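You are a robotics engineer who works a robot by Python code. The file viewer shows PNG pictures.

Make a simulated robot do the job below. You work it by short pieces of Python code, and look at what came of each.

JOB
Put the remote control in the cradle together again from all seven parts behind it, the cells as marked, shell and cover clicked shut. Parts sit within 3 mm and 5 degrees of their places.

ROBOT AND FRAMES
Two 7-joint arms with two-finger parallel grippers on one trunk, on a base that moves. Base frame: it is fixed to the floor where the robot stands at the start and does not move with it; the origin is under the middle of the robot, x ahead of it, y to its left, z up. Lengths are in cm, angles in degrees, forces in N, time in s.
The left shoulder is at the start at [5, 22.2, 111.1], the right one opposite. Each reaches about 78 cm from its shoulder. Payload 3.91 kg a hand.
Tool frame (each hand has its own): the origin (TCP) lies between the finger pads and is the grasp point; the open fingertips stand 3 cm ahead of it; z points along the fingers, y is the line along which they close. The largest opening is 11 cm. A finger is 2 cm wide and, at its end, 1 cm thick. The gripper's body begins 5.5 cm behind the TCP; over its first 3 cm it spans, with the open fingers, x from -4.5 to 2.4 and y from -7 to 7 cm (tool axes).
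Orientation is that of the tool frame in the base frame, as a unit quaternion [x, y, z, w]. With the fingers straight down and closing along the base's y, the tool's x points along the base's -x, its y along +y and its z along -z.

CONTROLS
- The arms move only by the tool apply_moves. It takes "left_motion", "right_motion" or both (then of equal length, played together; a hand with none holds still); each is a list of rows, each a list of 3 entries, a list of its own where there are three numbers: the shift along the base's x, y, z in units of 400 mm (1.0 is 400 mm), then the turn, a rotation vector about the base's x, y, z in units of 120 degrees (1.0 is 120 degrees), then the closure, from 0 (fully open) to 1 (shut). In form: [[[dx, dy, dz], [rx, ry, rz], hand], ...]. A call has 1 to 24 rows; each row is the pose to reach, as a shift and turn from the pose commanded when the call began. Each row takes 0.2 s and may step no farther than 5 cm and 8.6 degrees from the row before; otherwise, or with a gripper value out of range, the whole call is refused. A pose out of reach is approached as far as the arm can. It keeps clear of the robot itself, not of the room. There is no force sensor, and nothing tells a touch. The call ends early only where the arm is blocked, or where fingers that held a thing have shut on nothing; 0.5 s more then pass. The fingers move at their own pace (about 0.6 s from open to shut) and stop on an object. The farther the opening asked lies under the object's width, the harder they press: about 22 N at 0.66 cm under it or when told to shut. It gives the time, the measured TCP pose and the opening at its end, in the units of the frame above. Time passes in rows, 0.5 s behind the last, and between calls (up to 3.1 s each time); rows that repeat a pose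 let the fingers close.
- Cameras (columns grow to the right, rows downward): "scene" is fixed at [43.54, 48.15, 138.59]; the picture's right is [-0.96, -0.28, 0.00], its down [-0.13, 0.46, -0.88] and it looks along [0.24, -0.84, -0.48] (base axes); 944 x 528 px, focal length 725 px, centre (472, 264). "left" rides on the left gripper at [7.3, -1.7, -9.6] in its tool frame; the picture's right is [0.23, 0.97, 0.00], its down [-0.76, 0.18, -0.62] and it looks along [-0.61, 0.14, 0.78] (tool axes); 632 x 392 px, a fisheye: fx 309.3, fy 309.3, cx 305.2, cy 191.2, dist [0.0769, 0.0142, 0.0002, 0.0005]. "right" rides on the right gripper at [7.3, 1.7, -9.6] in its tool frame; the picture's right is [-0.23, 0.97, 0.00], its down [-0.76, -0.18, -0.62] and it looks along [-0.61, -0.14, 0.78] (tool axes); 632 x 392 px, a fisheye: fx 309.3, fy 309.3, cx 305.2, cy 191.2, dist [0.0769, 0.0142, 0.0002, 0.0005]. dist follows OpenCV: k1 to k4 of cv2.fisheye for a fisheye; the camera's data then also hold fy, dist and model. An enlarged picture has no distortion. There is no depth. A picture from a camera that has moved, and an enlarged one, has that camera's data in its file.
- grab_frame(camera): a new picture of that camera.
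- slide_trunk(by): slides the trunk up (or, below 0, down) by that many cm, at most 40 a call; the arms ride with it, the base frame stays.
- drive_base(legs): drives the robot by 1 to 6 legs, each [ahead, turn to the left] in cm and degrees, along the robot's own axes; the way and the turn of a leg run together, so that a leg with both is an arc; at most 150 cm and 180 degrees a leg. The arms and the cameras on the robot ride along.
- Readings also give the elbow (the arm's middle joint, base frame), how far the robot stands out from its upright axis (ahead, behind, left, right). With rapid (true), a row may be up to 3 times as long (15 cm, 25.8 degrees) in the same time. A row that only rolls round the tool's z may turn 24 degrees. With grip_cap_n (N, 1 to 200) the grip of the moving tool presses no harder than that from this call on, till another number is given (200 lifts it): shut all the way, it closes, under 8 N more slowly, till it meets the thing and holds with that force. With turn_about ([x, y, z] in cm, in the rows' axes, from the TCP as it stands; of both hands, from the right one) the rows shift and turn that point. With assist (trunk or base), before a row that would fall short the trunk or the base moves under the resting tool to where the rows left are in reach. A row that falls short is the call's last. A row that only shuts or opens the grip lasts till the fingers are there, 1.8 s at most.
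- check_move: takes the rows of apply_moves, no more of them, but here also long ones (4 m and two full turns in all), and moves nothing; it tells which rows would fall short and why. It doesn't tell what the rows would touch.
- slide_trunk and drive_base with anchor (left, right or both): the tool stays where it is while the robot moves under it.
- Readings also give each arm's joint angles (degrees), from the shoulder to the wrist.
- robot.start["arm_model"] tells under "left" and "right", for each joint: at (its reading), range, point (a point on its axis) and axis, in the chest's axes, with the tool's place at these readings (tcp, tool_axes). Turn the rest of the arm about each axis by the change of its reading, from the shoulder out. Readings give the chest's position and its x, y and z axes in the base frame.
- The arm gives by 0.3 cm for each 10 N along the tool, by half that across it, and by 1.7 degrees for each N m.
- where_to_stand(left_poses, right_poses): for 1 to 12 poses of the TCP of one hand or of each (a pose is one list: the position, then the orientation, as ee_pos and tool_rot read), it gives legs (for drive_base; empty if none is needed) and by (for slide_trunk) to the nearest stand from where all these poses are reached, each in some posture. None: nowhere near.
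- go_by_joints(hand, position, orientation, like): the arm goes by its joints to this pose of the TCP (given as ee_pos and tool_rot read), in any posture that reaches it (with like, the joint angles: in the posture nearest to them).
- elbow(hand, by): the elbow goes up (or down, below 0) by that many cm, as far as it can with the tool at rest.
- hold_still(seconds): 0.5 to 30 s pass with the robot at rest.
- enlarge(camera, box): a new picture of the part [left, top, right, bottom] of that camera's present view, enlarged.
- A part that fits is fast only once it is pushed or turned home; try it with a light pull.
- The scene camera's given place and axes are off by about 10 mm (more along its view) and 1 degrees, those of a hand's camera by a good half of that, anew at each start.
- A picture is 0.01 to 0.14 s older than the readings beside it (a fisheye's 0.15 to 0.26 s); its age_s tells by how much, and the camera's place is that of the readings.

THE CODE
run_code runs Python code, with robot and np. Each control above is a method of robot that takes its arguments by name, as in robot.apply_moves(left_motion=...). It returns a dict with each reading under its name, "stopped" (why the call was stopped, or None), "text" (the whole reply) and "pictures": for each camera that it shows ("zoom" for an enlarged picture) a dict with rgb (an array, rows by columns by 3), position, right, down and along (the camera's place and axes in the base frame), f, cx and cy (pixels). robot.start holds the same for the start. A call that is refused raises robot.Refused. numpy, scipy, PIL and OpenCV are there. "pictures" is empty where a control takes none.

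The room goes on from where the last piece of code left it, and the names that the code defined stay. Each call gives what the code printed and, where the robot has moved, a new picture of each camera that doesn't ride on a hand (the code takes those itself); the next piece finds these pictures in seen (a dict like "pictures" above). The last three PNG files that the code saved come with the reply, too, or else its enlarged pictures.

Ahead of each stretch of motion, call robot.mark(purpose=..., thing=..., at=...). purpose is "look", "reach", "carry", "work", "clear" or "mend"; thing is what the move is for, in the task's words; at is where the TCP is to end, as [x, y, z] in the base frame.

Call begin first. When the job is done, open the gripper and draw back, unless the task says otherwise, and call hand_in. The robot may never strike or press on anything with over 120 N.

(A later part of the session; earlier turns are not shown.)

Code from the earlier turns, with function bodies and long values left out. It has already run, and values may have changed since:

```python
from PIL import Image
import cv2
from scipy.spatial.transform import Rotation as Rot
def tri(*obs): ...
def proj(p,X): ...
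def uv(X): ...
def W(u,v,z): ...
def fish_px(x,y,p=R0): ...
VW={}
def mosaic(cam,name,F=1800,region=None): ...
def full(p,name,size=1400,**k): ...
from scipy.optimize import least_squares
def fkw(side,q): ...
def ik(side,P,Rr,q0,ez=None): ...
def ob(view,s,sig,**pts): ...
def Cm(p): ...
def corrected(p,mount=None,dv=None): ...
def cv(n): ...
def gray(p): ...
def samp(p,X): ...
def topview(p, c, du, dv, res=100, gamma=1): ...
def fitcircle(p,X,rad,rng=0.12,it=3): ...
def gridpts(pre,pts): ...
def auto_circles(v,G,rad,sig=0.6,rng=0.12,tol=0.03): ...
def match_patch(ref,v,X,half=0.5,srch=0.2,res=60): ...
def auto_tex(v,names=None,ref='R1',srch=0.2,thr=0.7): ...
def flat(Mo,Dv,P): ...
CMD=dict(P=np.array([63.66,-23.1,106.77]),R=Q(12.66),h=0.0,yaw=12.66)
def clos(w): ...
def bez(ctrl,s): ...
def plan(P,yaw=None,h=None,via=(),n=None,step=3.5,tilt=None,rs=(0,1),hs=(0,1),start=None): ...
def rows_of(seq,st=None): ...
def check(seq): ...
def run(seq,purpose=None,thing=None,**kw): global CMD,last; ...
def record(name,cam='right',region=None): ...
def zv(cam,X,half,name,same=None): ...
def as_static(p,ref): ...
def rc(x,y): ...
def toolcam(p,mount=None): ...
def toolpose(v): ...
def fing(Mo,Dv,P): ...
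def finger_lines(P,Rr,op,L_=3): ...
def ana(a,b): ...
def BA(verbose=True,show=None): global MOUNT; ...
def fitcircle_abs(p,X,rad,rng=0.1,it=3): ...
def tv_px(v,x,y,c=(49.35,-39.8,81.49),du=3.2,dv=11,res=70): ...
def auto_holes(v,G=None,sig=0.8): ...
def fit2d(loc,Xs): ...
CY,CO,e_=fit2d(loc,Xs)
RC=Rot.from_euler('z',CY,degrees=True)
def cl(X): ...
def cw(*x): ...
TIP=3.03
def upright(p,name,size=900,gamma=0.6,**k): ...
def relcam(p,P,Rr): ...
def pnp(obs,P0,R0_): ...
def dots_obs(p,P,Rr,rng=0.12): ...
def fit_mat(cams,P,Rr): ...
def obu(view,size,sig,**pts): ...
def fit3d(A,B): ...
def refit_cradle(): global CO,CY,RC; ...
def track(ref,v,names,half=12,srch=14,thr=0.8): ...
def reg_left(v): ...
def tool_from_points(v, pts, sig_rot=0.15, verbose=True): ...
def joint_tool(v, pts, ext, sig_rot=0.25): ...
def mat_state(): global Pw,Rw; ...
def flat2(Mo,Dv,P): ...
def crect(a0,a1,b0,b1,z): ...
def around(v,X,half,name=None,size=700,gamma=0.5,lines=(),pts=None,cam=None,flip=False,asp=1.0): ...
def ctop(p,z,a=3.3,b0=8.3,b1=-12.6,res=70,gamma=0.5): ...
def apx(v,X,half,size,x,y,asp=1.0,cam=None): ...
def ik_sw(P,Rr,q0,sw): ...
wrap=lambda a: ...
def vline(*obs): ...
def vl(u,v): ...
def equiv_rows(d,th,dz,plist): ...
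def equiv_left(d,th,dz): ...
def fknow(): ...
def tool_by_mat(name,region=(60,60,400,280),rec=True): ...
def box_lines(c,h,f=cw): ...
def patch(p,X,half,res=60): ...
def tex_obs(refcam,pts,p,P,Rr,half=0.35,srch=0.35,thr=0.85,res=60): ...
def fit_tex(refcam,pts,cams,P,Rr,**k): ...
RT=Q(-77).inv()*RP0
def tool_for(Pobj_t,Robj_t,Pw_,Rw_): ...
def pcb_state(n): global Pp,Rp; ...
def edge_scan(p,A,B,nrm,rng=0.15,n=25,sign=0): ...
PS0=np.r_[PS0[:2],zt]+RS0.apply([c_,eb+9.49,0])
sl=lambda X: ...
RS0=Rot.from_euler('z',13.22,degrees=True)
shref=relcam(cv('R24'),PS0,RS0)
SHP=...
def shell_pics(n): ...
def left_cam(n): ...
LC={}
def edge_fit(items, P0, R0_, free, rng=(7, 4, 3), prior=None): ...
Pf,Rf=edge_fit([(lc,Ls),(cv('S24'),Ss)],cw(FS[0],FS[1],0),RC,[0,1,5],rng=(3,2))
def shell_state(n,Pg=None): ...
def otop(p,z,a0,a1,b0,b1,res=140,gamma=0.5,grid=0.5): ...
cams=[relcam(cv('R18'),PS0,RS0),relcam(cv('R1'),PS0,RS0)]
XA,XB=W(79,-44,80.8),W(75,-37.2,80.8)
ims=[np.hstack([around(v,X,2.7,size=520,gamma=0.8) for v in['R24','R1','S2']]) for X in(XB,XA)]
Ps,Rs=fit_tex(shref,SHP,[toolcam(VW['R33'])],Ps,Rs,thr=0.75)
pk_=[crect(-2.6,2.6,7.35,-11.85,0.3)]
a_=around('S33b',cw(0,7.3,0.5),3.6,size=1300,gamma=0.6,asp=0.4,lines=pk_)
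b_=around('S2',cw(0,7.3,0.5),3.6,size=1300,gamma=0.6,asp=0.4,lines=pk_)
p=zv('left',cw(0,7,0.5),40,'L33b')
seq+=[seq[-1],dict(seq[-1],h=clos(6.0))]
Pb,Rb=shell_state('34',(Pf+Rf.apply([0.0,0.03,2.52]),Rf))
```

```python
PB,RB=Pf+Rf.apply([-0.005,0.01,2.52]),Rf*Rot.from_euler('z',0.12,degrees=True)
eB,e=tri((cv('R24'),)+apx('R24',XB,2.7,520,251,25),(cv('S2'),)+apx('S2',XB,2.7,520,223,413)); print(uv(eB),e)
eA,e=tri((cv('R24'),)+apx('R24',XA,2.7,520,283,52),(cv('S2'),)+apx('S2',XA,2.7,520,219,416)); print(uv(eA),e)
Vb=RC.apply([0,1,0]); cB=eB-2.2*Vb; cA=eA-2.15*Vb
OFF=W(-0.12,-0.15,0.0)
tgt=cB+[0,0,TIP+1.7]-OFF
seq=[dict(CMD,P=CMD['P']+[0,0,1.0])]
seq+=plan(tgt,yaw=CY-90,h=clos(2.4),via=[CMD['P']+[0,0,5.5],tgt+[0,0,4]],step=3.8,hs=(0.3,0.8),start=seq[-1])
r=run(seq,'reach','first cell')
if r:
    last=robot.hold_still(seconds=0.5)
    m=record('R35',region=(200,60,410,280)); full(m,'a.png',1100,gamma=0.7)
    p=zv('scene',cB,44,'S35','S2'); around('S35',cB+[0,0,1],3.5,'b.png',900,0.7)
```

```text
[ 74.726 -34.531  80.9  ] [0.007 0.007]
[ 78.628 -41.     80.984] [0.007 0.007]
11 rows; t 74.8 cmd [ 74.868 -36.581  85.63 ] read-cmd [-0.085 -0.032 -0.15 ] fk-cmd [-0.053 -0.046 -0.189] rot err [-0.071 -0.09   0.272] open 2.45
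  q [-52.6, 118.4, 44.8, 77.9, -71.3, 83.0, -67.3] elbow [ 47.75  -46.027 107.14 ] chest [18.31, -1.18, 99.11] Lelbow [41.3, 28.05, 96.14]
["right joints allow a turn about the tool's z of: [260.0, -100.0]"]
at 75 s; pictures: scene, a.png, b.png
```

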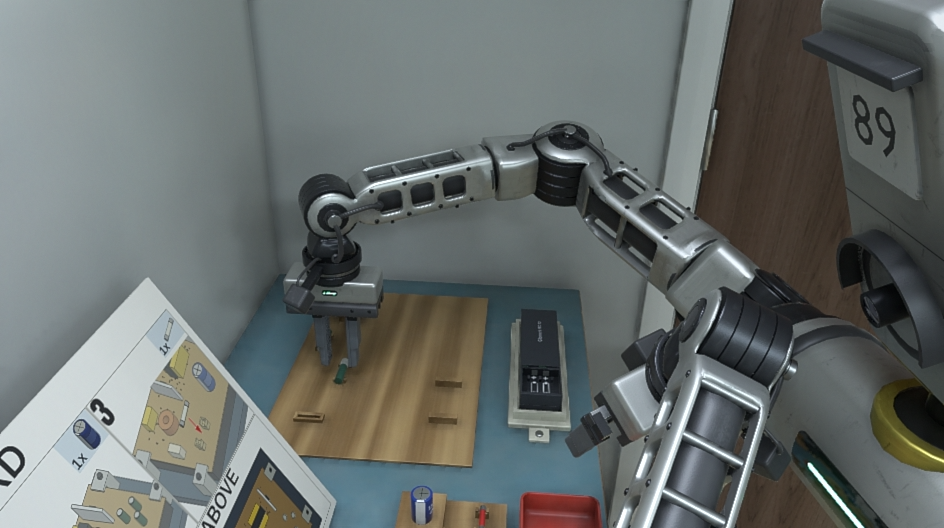

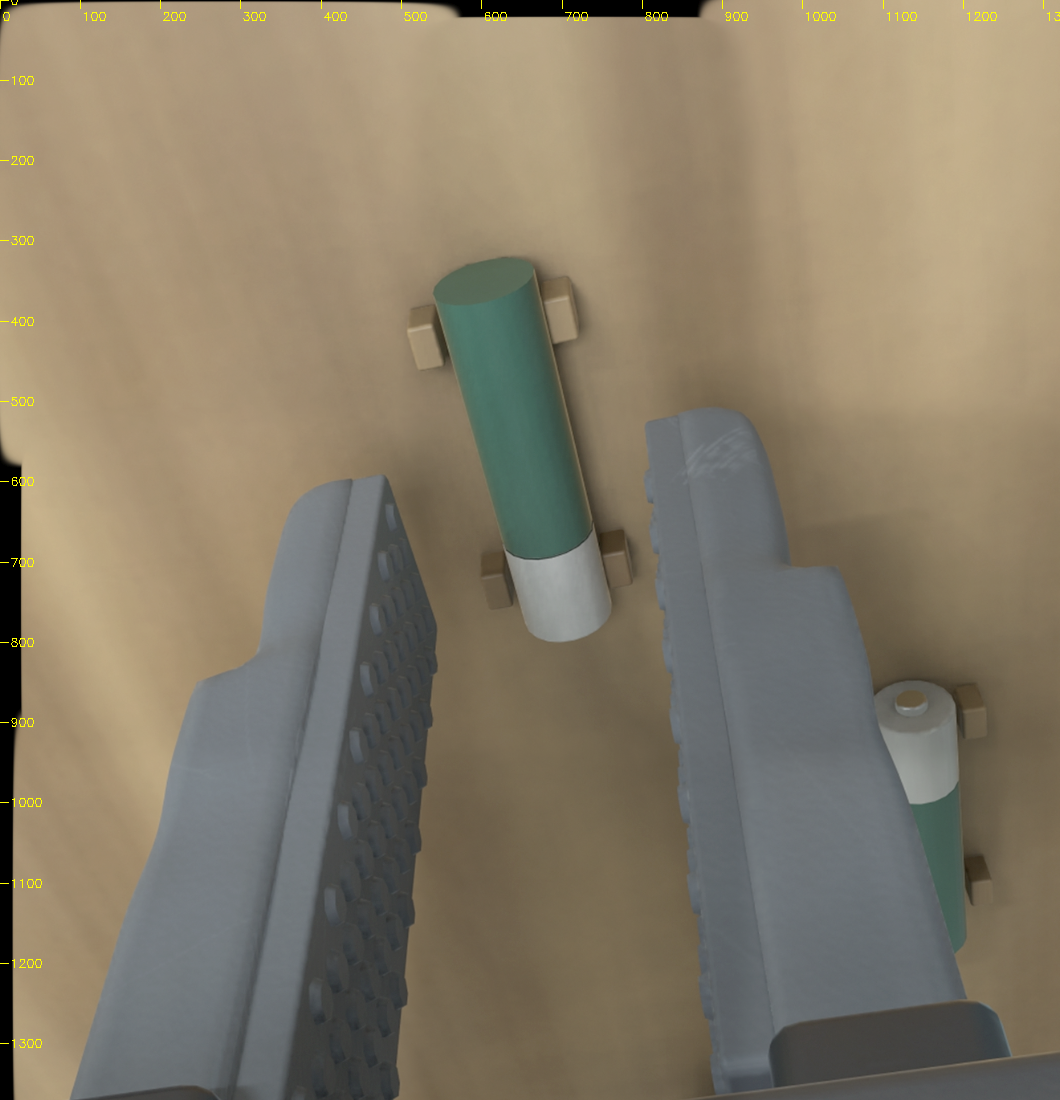

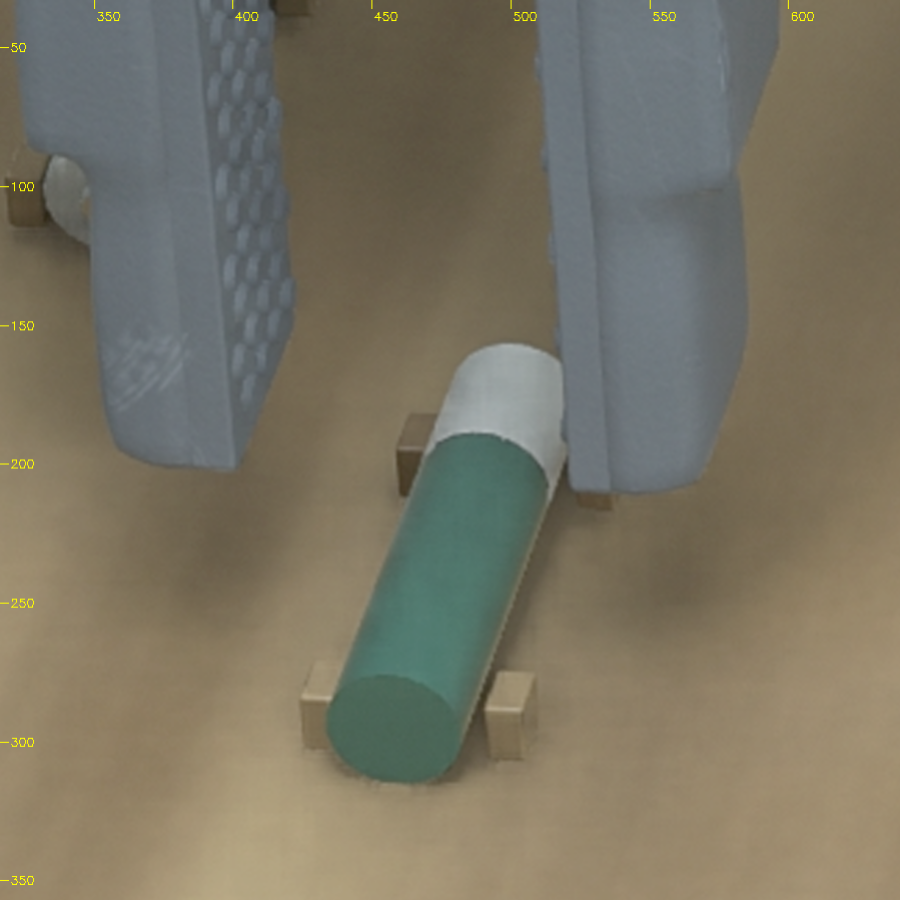

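```python
print(CMD)
print(uv(cB),uv(eB),uv(cA),uv(eA))
```

```text
{'P': array([ 80.976, -19.65 ,  85.63 ]), 'yaw': np.float64(-77.03713989003255), 'R': Rotation.from_matrix(array([[-0.224,  0.975,  0.   ],
                            [ 0.975,  0.224,  0.   ],
                            [ 0.   ,  0.   , -1.   ]])), 'h': np.float64(0.7818181818181819)}
[ 74.748 -36.731  80.9  ] [ 74.726 -34.531  80.9  ] [ 78.649 -43.15   80.984] [ 78.628 -41.     80.984]
at 75 s; pictures: none, as the robot has not moved
```

```python
print(VW['R35']['rgb'].shape)
full(VW['R35'],'a.png',1100,gamma=0.7)
around('S35',cB+[0,0,1],3.5,'b.png',900)
```

```text
(1370, 1321, 3)
at 75 s; pictures: a.png, b.png
```

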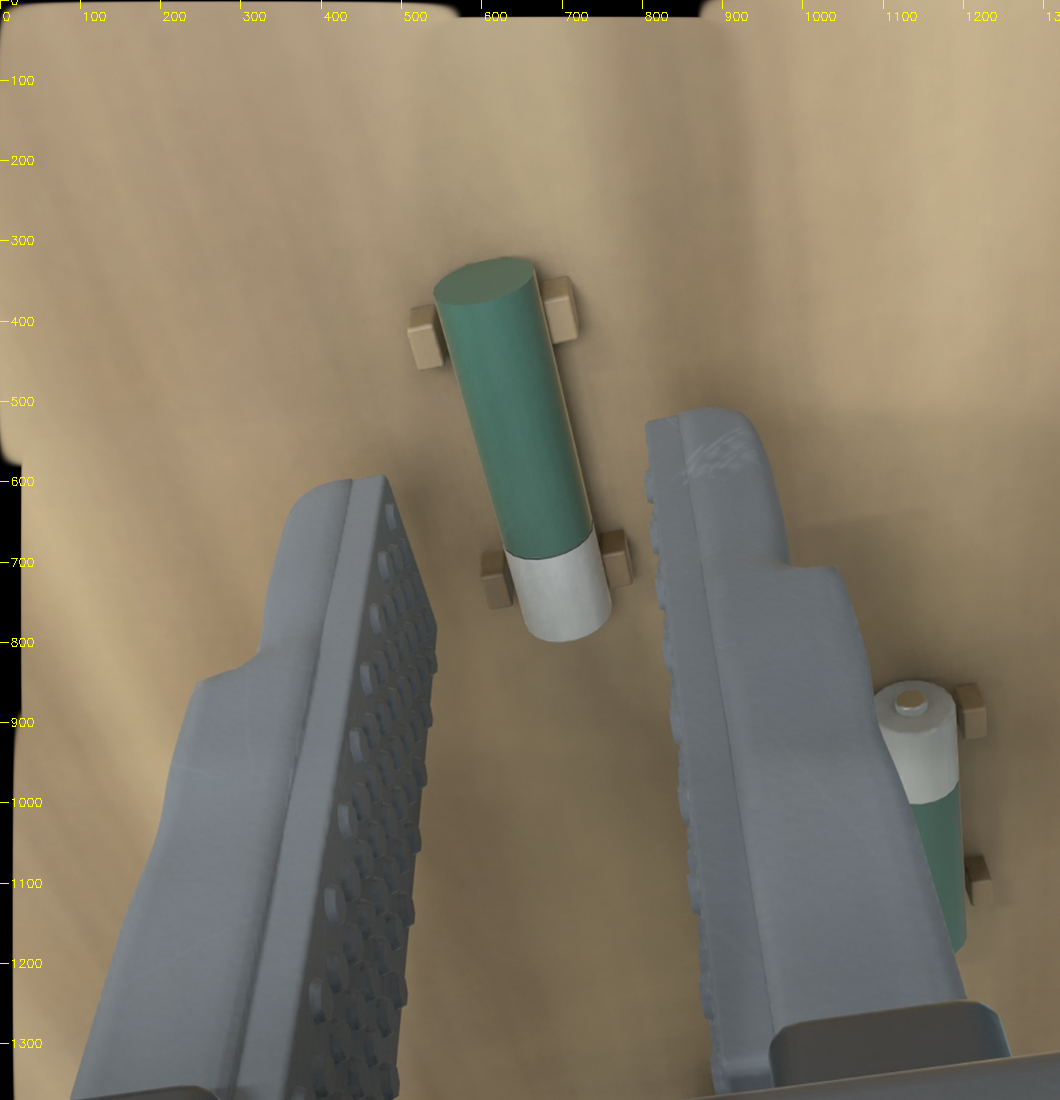

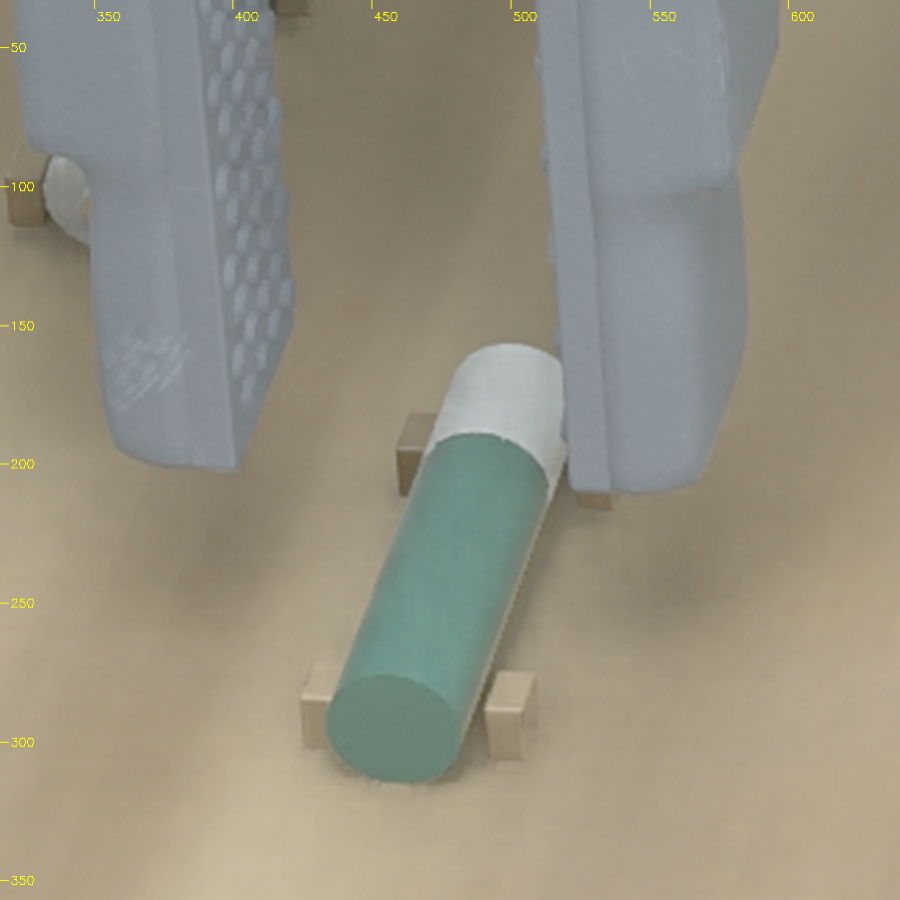

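```python
s35=1370/1100
def sp35(x,y): return apx('S35',cB+[0,0,1],3.5,900,x,y)
op=last['right_opening']; print(op)
sc=cv('S35'); P0=fknow(); Rr=CMD['R']
Xt=np.array([[0.95,op/2+0.05,3.0],[0.95,-op/2-0.05,3.0],[-0.95,op/2+0.05,3.0]])
o=np.array([sp35(236,470),sp35(570,488),sp35(294,325)])
def f(x): return np.r_[(proj(sc,P0+x+Rr.apply(Xt))-o).ravel()/0.7,x/0.1]
s=least_squares(f,np.zeros(3)); print('tool-fk',uv(s.x),s.fun.round(1)); Pt=P0+s.x
sct=relcam(sc,Pt,Rr); tc=toolcam(VW['R35'])
E,e=tri((sct,*sp35(394,729)),(tc,484*s35,281*s35)); print('minus end in tool',E,e,'world',uv(Pt+Rr.apply(E)))
def cyl_lines(E,d,L=4.35,r=0.525,wb=3.3):
    d=np.array(d,float);d/=np.linalg.norm(d); a=np.cross(d,[0,0,1.]);a/=np.linalg.norm(a); b=np.cross(d,a); t=np.linspace(0,2*np.pi,40)[:-1]
    return [E+d*l+r*(np.cos(t)[:,None]*a+np.sin(t)[:,None]*b) for l in(0,wb,L)]
ls=cyl_lines(E,[-1,0,0])+finger_lines(np.zeros(3),Rot.identity(),op)
around(None,np.array([0,0,4.2]),3,'a.png',1000,lines=ls,cam=tc)
around(None,np.array([0,0,4.0]),3,'b.png',1000,lines=ls,cam=sct)
```

```text
2.45
tool-fk [0.018 0.024 0.023] [ 0.9  0.  -2.1  0.5  1.3 -0.6  0.1  0.3  0.2]
minus end in tool [ 2.04  -0.077  4.549] [0.008 0.008] world [ 74.725 -34.506  80.906]
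at 75 s; pictures: a.png, b.png
```

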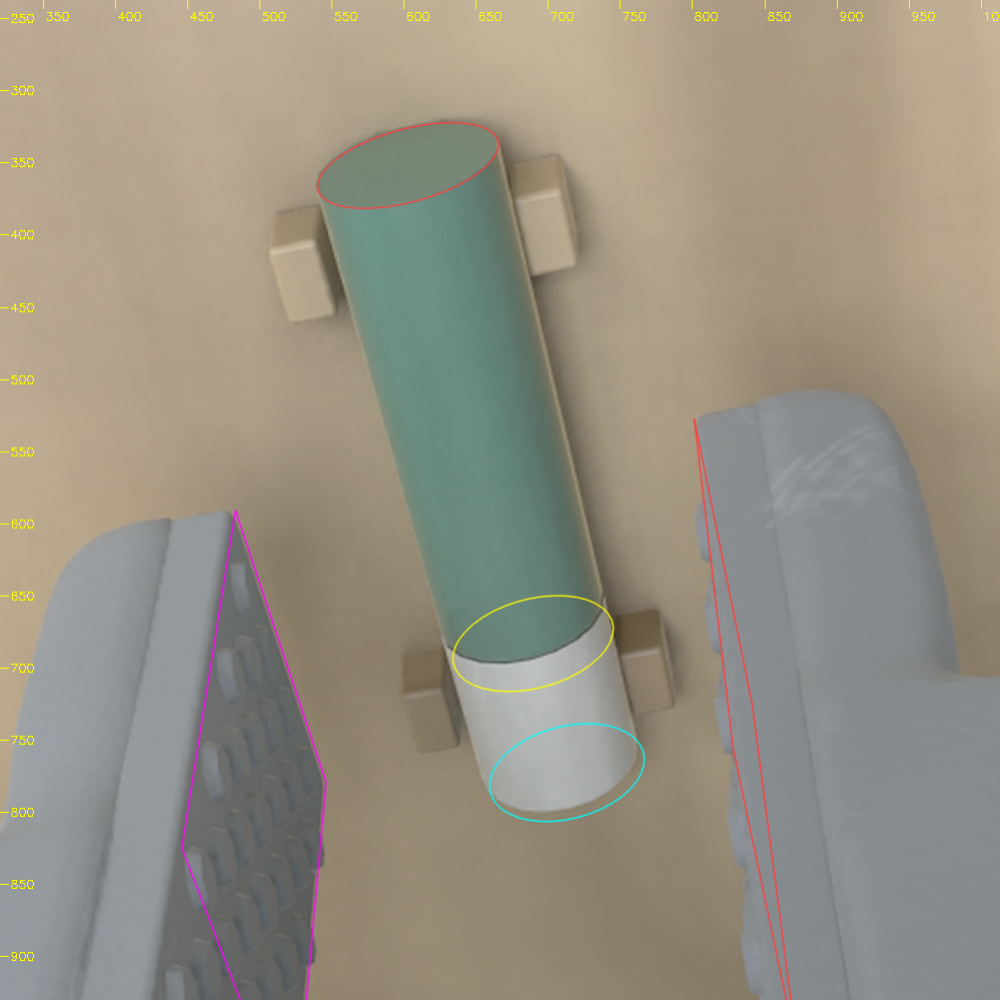

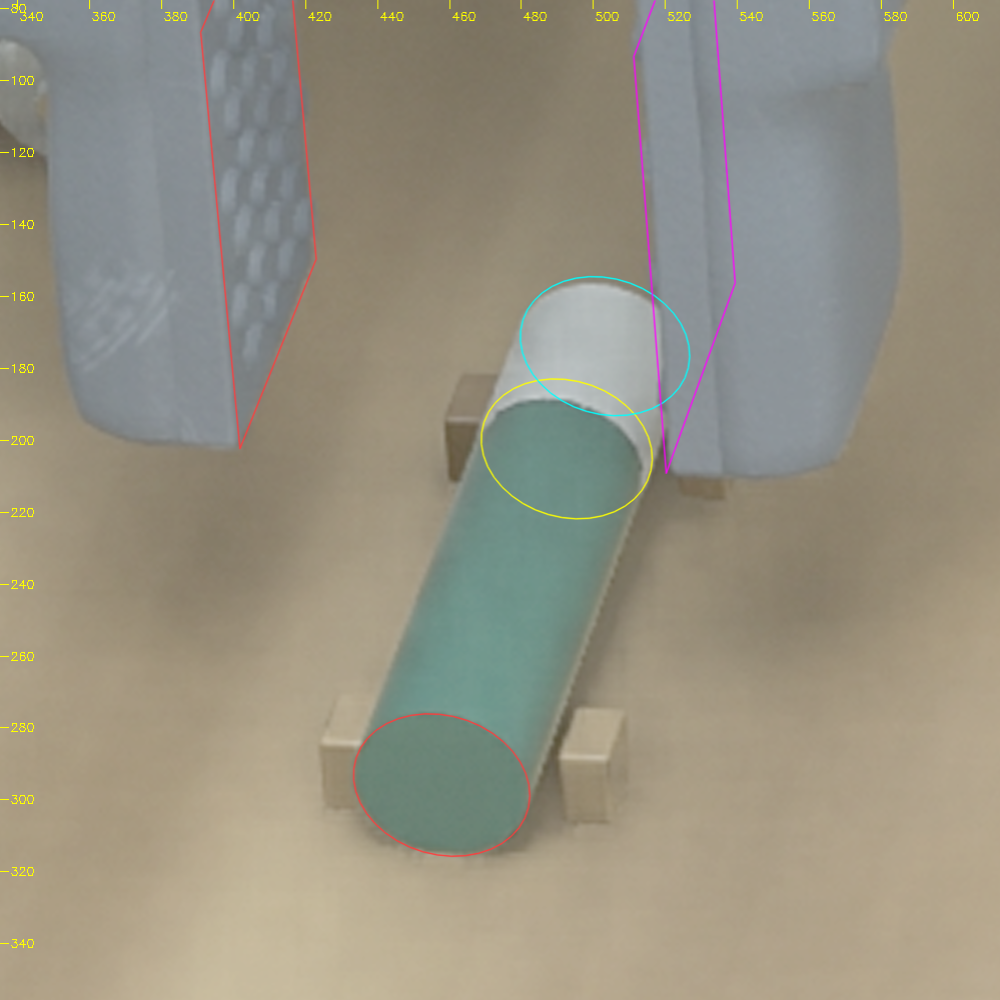

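```python
Pg=CMD['P']+CMD['R'].apply([-0.12,-0.11,4.549-2.63])
seq=plan(Pg,yaw=CMD['yaw']-0.7,h=clos(1.9),n=4); seq.append(dict(seq[-1]))
r=run(seq,'reach','cell')
p=zv('scene',cB+[0,0,1],44,'S36','S2'); m=record('R36',region=(200,40,410,250))
print('fk',uv(fknow()),'expected axis in tool z',fknow()[2]+0.023-80.906)
full(m,'a.png',1000,gamma=0.7); around('S36',cB+[0,0,0.5],3,'b.png',900)
```

```text
5 rows; t 76.5 cmd [ 74.759 -36.702  83.711] read-cmd [-0.18   0.001  0.049] fk-cmd [-0.184 -0.152 -0.045] rot err [-0.055 -0.25   0.077] open 1.81
  q [-53.8, 117.5, 43.8, 79.1, -71.9, 80.5, -66.0] elbow [ 47.612 -46.703 106.64 ] chest [18.32, -1.18, 99.11] Lelbow [41.3, 28.05, 96.14]
["right joints allow a turn about the tool's z of: [260.0, -100.0]"]
fk [ 74.575 -36.853  83.666] expected axis in tool z 2.7828129032940296
at 77 s; pictures: scene, a.png, b.png
```

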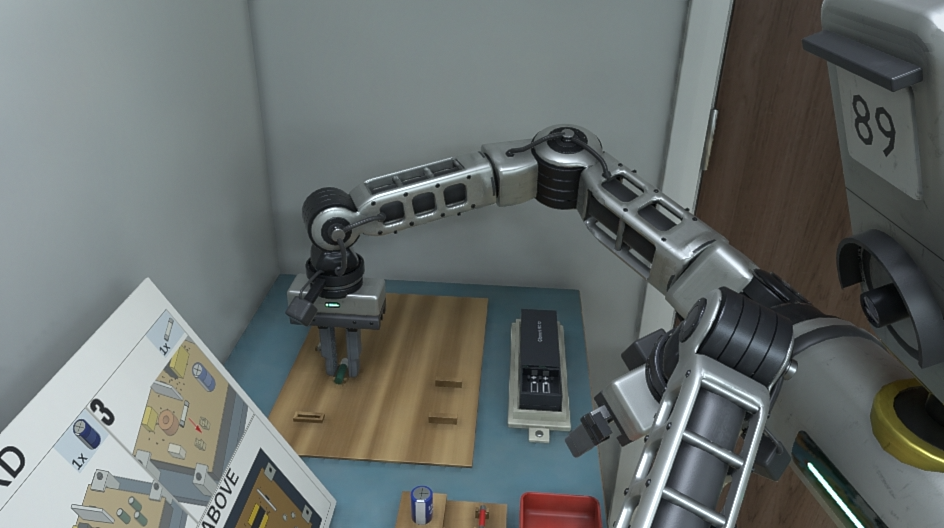

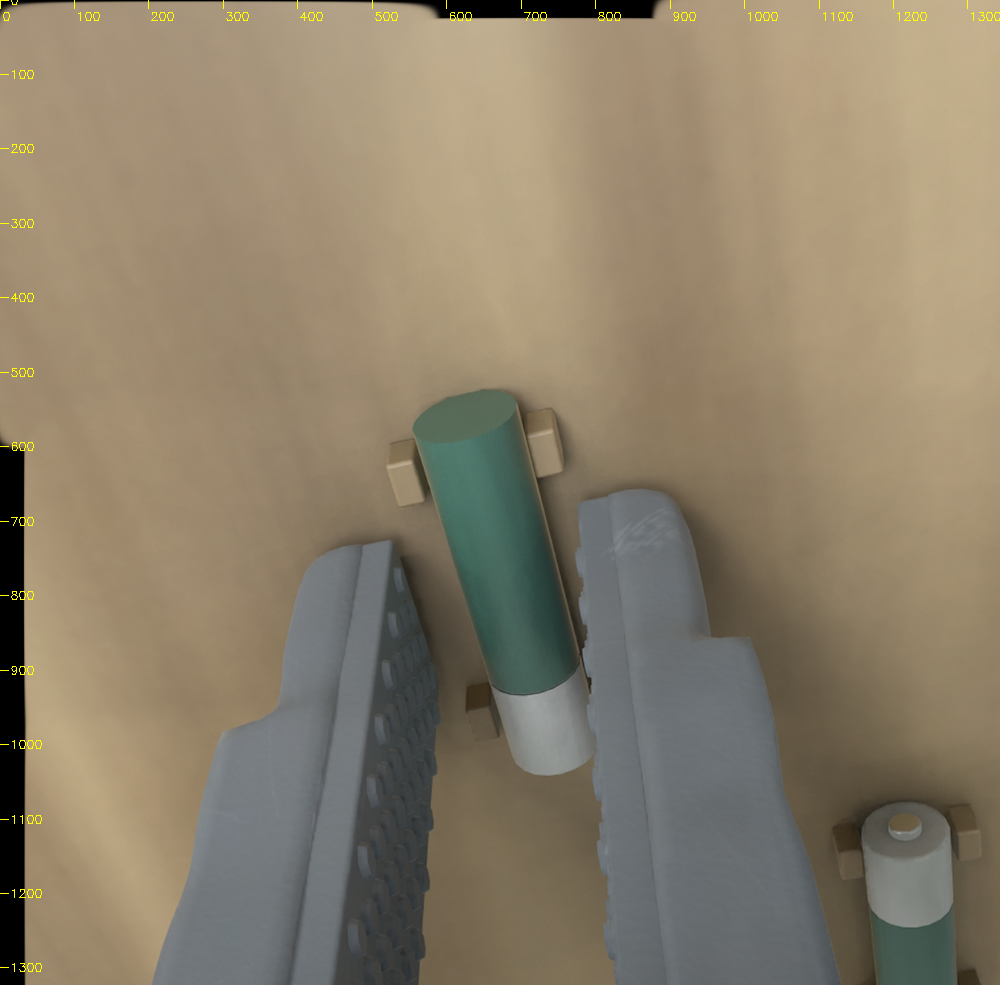

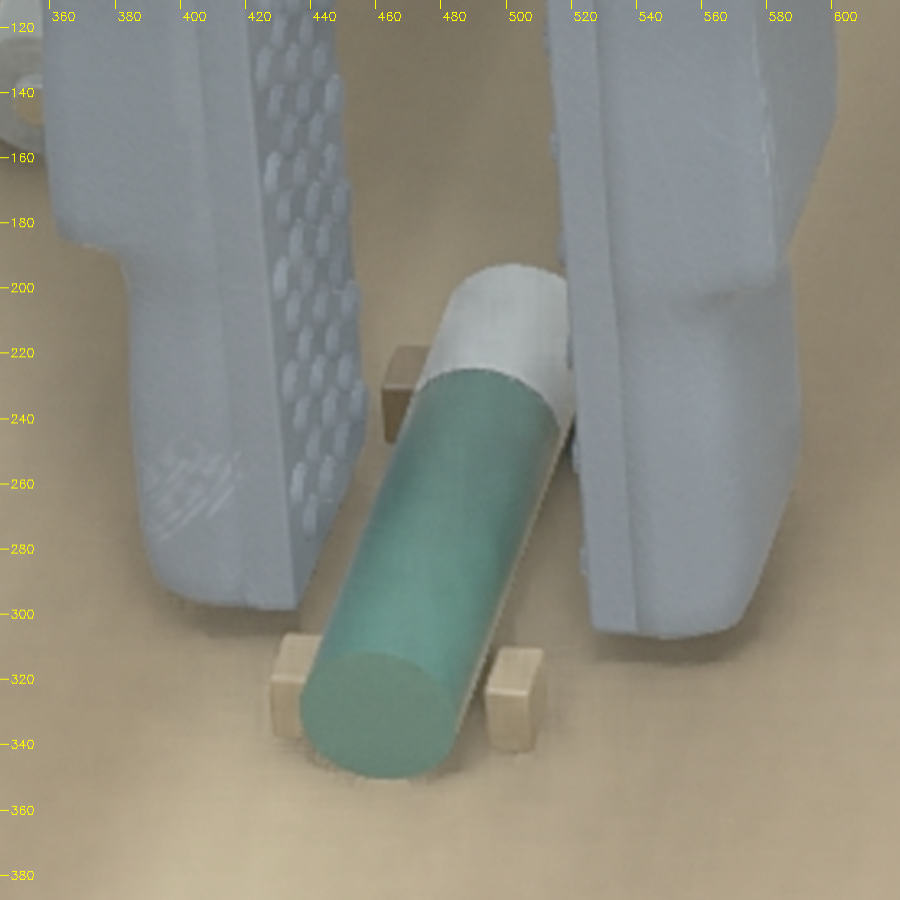

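```python
def scene_in_tool(v,o,op,Xt=None):
    sc=cv(v); P0=fknow(); Rr=CMD['R']
    Xt=np.array([[0.95,op/2+0.05,3.0],[0.95,-op/2-0.05,3.0],[-0.95,op/2+0.05,3.0]])[:len(o)] if Xt is None else np.array(Xt)
    def f(x): return np.r_[(proj(sc,P0+x+Rr.apply(Xt))-np.array(o)).ravel()/0.7,x/0.1]
    s=least_squares(f,np.zeros(3)); print('tool-fk',uv(s.x),s.fun.round(1)); Pt=P0+s.x
    return relcam(sc,Pt,Rr),Pt
sp=lambda x,y: apx('S36',cB+[0,0,0.5],3,900,x,y)
sct,Pt=scene_in_tool('S36',[sp(296,611),sp(593,631),sp(364,452)],1.81)
s_=VW['R36']['rgb'].shape[1]/1000; tc=toolcam(VW['R36'])
E,e=tri((sct,*sp(380,715)),(tc,465*s_,416*s_)); print('minus end in tool',E,e,'world',uv(Pt+CMD['R'].apply(E)))
ls=cyl_lines(E,[-1,0,0],L=4.27,wb=3.08)+finger_lines(np.zeros(3),Rot.identity(),1.81)
around(None,np.array([0,0,2.8]),3,'a.png',1000,lines=ls,cam=tc)
around(None,np.array([0,0,2.8]),3,'b.png',1000,lines=ls,cam=sct)
```

```text
tool-fk [ 0.065  0.064 -0.031] [ 1.8  2.1 -4.1  1.5  2.5 -3.8  0.5  0.8 -0.3]
minus end in tool [2.249 0.1   2.763] [0.023 0.023] world [ 74.745 -34.541  80.871]
at 77 s; pictures: a.png, b.png
```

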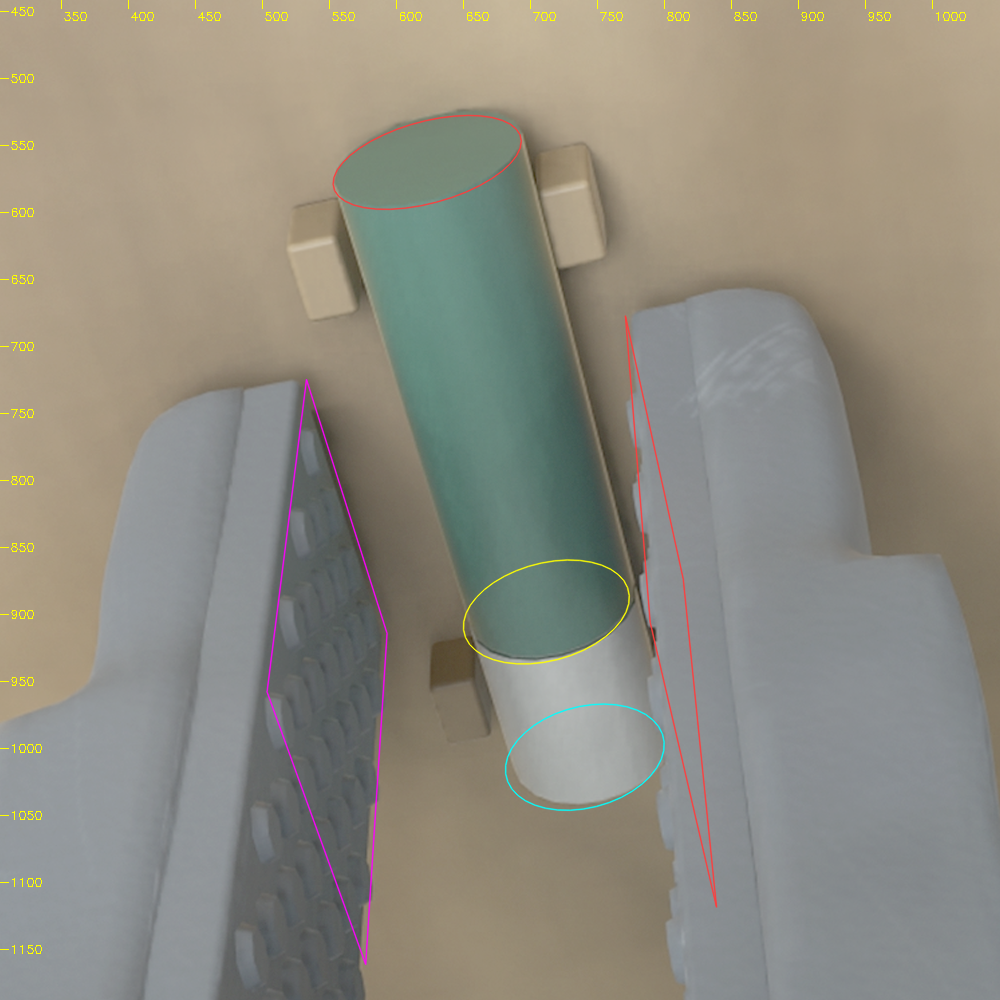

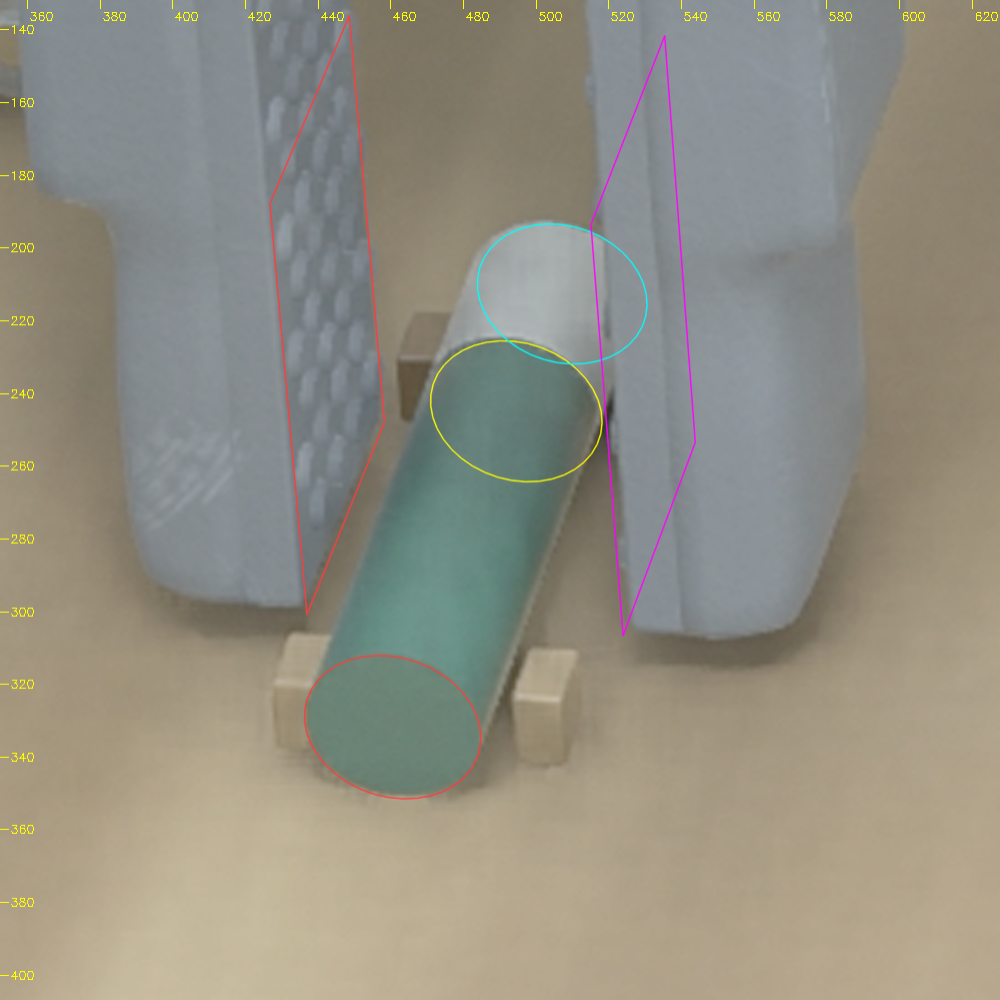

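```python
Pg=CMD['P']+CMD['R'].apply([0.08,0.11,0.14])
seq=plan(Pg,h=clos(1.5),n=2); seq+= [dict(seq[-1]),dict(seq[-1],h=clos(0.5)),dict(seq[-1],h=clos(0.5))]
r=run(seq,'reach','cell',grip_cap_n=7.5)
p=zv('scene',cB+[0,0,1],44,'S37','S2'); m=record('R37',region=(200,40,410,250))
print('fk',uv(fknow()))
full(m,'a.png',1000,gamma=0.7); around('S37',cB+[0,0,0.5],3,'b.png',900)
```

```text
5 rows; t 78.4 cmd [ 74.869 -36.622  83.571] read-cmd [-0.102 -0.202 -0.041] fk-cmd [-0.116 -0.15  -0.062] rot err [-0.34   0.127  0.328] open 0.96
  q [-53.1, 118.8, 41.5, 78.3, -70.2, 79.5, -66.9] elbow [ 47.795 -46.242 107.48 ] chest [18.3, -1.18, 99.09] Lelbow [41.3, 28.05, 96.14]
["right joints allow a turn about the tool's z of: [260.0, -100.0]"]
fk [ 74.753 -36.772  83.509]
at 78 s; pictures: scene, a.png, b.png
```

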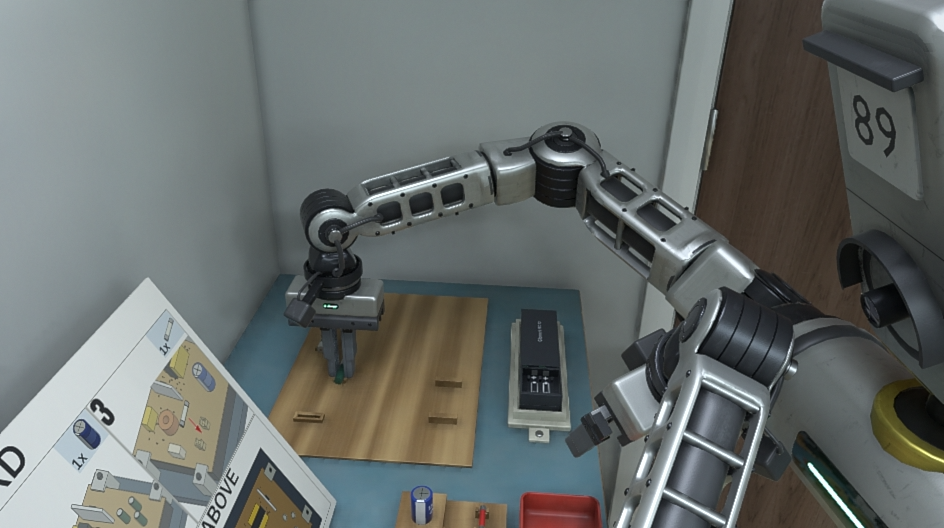

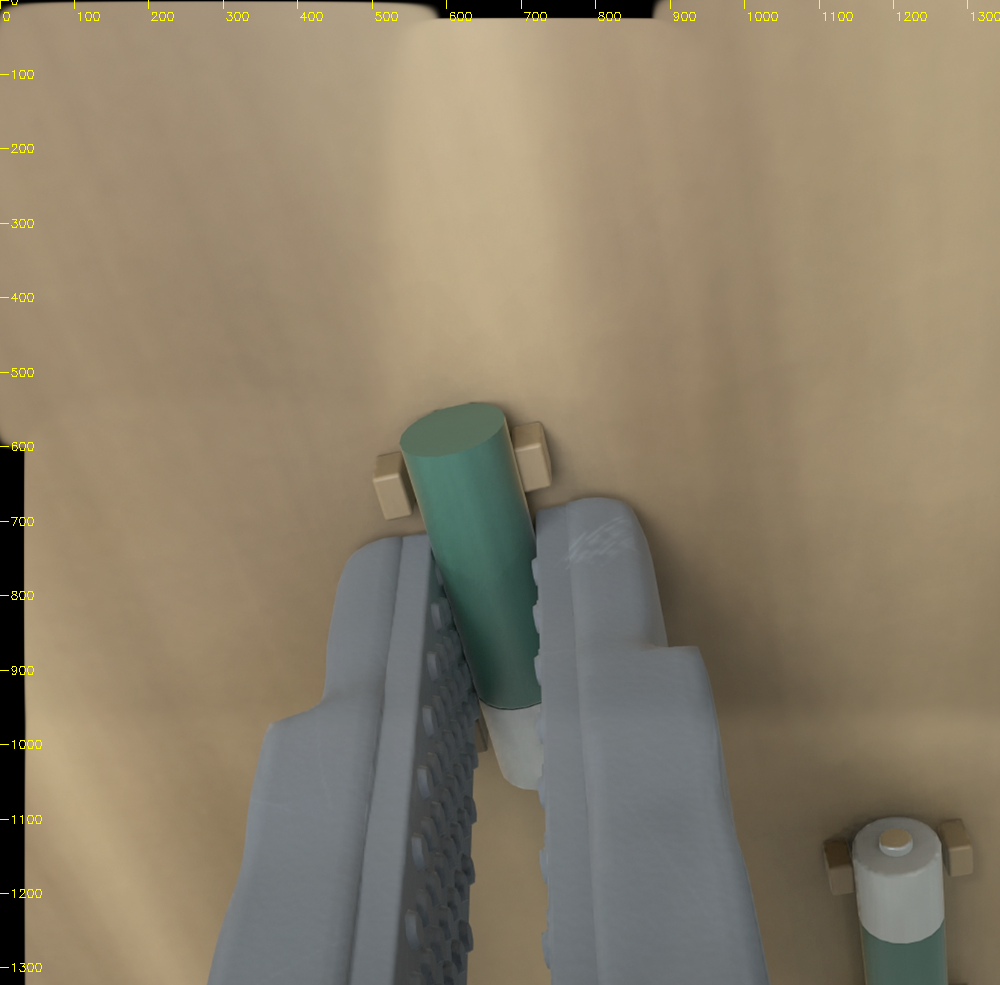

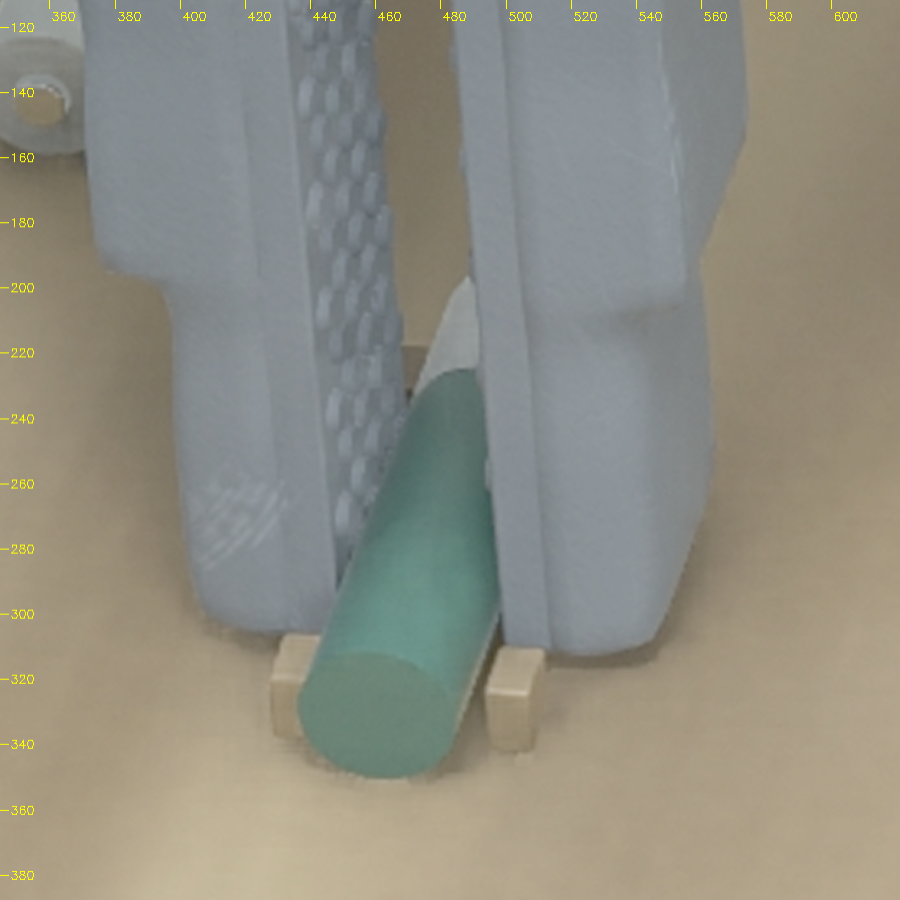

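```python
bw=lambda a,b,z: PB+RB.apply([a,b,z])
bl=lambda X: RB.inv().apply(X-PB)
yawB=np.degrees(np.arctan2(*RB.apply([1,0,0])[[1,0]])); print(yawB,CY,(RC.inv()*RB).as_rotvec(degrees=True))
Ph=bw(0.58,6.46,1.15+2.63)+W(0,0.1,0)
seq=plan(Ph,yaw=yawB-90,via=[CMD['P']+[0,0,6.5],CMD['P']+[0,0,7],Ph+[0,0,2.5]],step=3.0); seq+=[dict(seq[-1])]
print([uv(s['P']).round(1).tolist() for s in seq])
```

```text
13.23260229500607 12.962860109967455 [0.   0.   0.27]
[[74.9, -36.6, 85.0], [74.6, -36.6, 86.8], [73.2, -36.4, 88.4], [70.9, -36.1, 89.3], [68.2, -35.8, 89.7], [65.4, -35.4, 89.8], [62.6, -35.1, 89.9], [59.8, -34.7, 89.8], [57.2, -34.4, 89.6], [54.7, -34.1, 89.4], [52.5, -33.8, 89.0], [50.8, -33.6, 88.6], [49.7, -33.5, 87.8], [49.7, -33.5, 87.8]]
at 78 s; pictures: none, as the robot has not moved
```

```python
r=run(seq,'carry','cell')
def bay_pics(n,show=True):
    m=record('R'+n,region=(170,10,430,250)); gray(m)
    p=zv('left',bw(0,6.3,0),32,'L'+n); gray(p)
    q=zv('scene',bw(0,6.3,0),44,'S'+n,'S2'); gray(q)
    if show:
        full(m,'a.png',1100,gamma=0.55); upright(p,'b.png',1000); around('S'+n,bw(0,6.3,0.2),3.6,'c.png',1000)
bay_pics('38'); print('fk in bay',bl(fknow()))
```

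```text
14 rows; t 81.5 cmd [ 49.723 -33.457  87.795] read-cmd [-0.319 -0.064  0.165] fk-cmd [-0.296 -0.059  0.086] rot err [ 0.056 -0.483  0.163] open 0.96
  q [-37.5, 76.0, 64.4, 140.0, -77.2, 115.1, -34.2] elbow [ 33.584 -53.971  94.32 ] chest [18.32, -1.18, 99.11] Lelbow [41.3, 28.05, 96.14]
["right joints allow a turn about the tool's z of: [200.0, -130.0]"]
fk in bay [0.285 6.505 3.866]
at 82 s; pictures: scene, a.png, b.png, c.png
```

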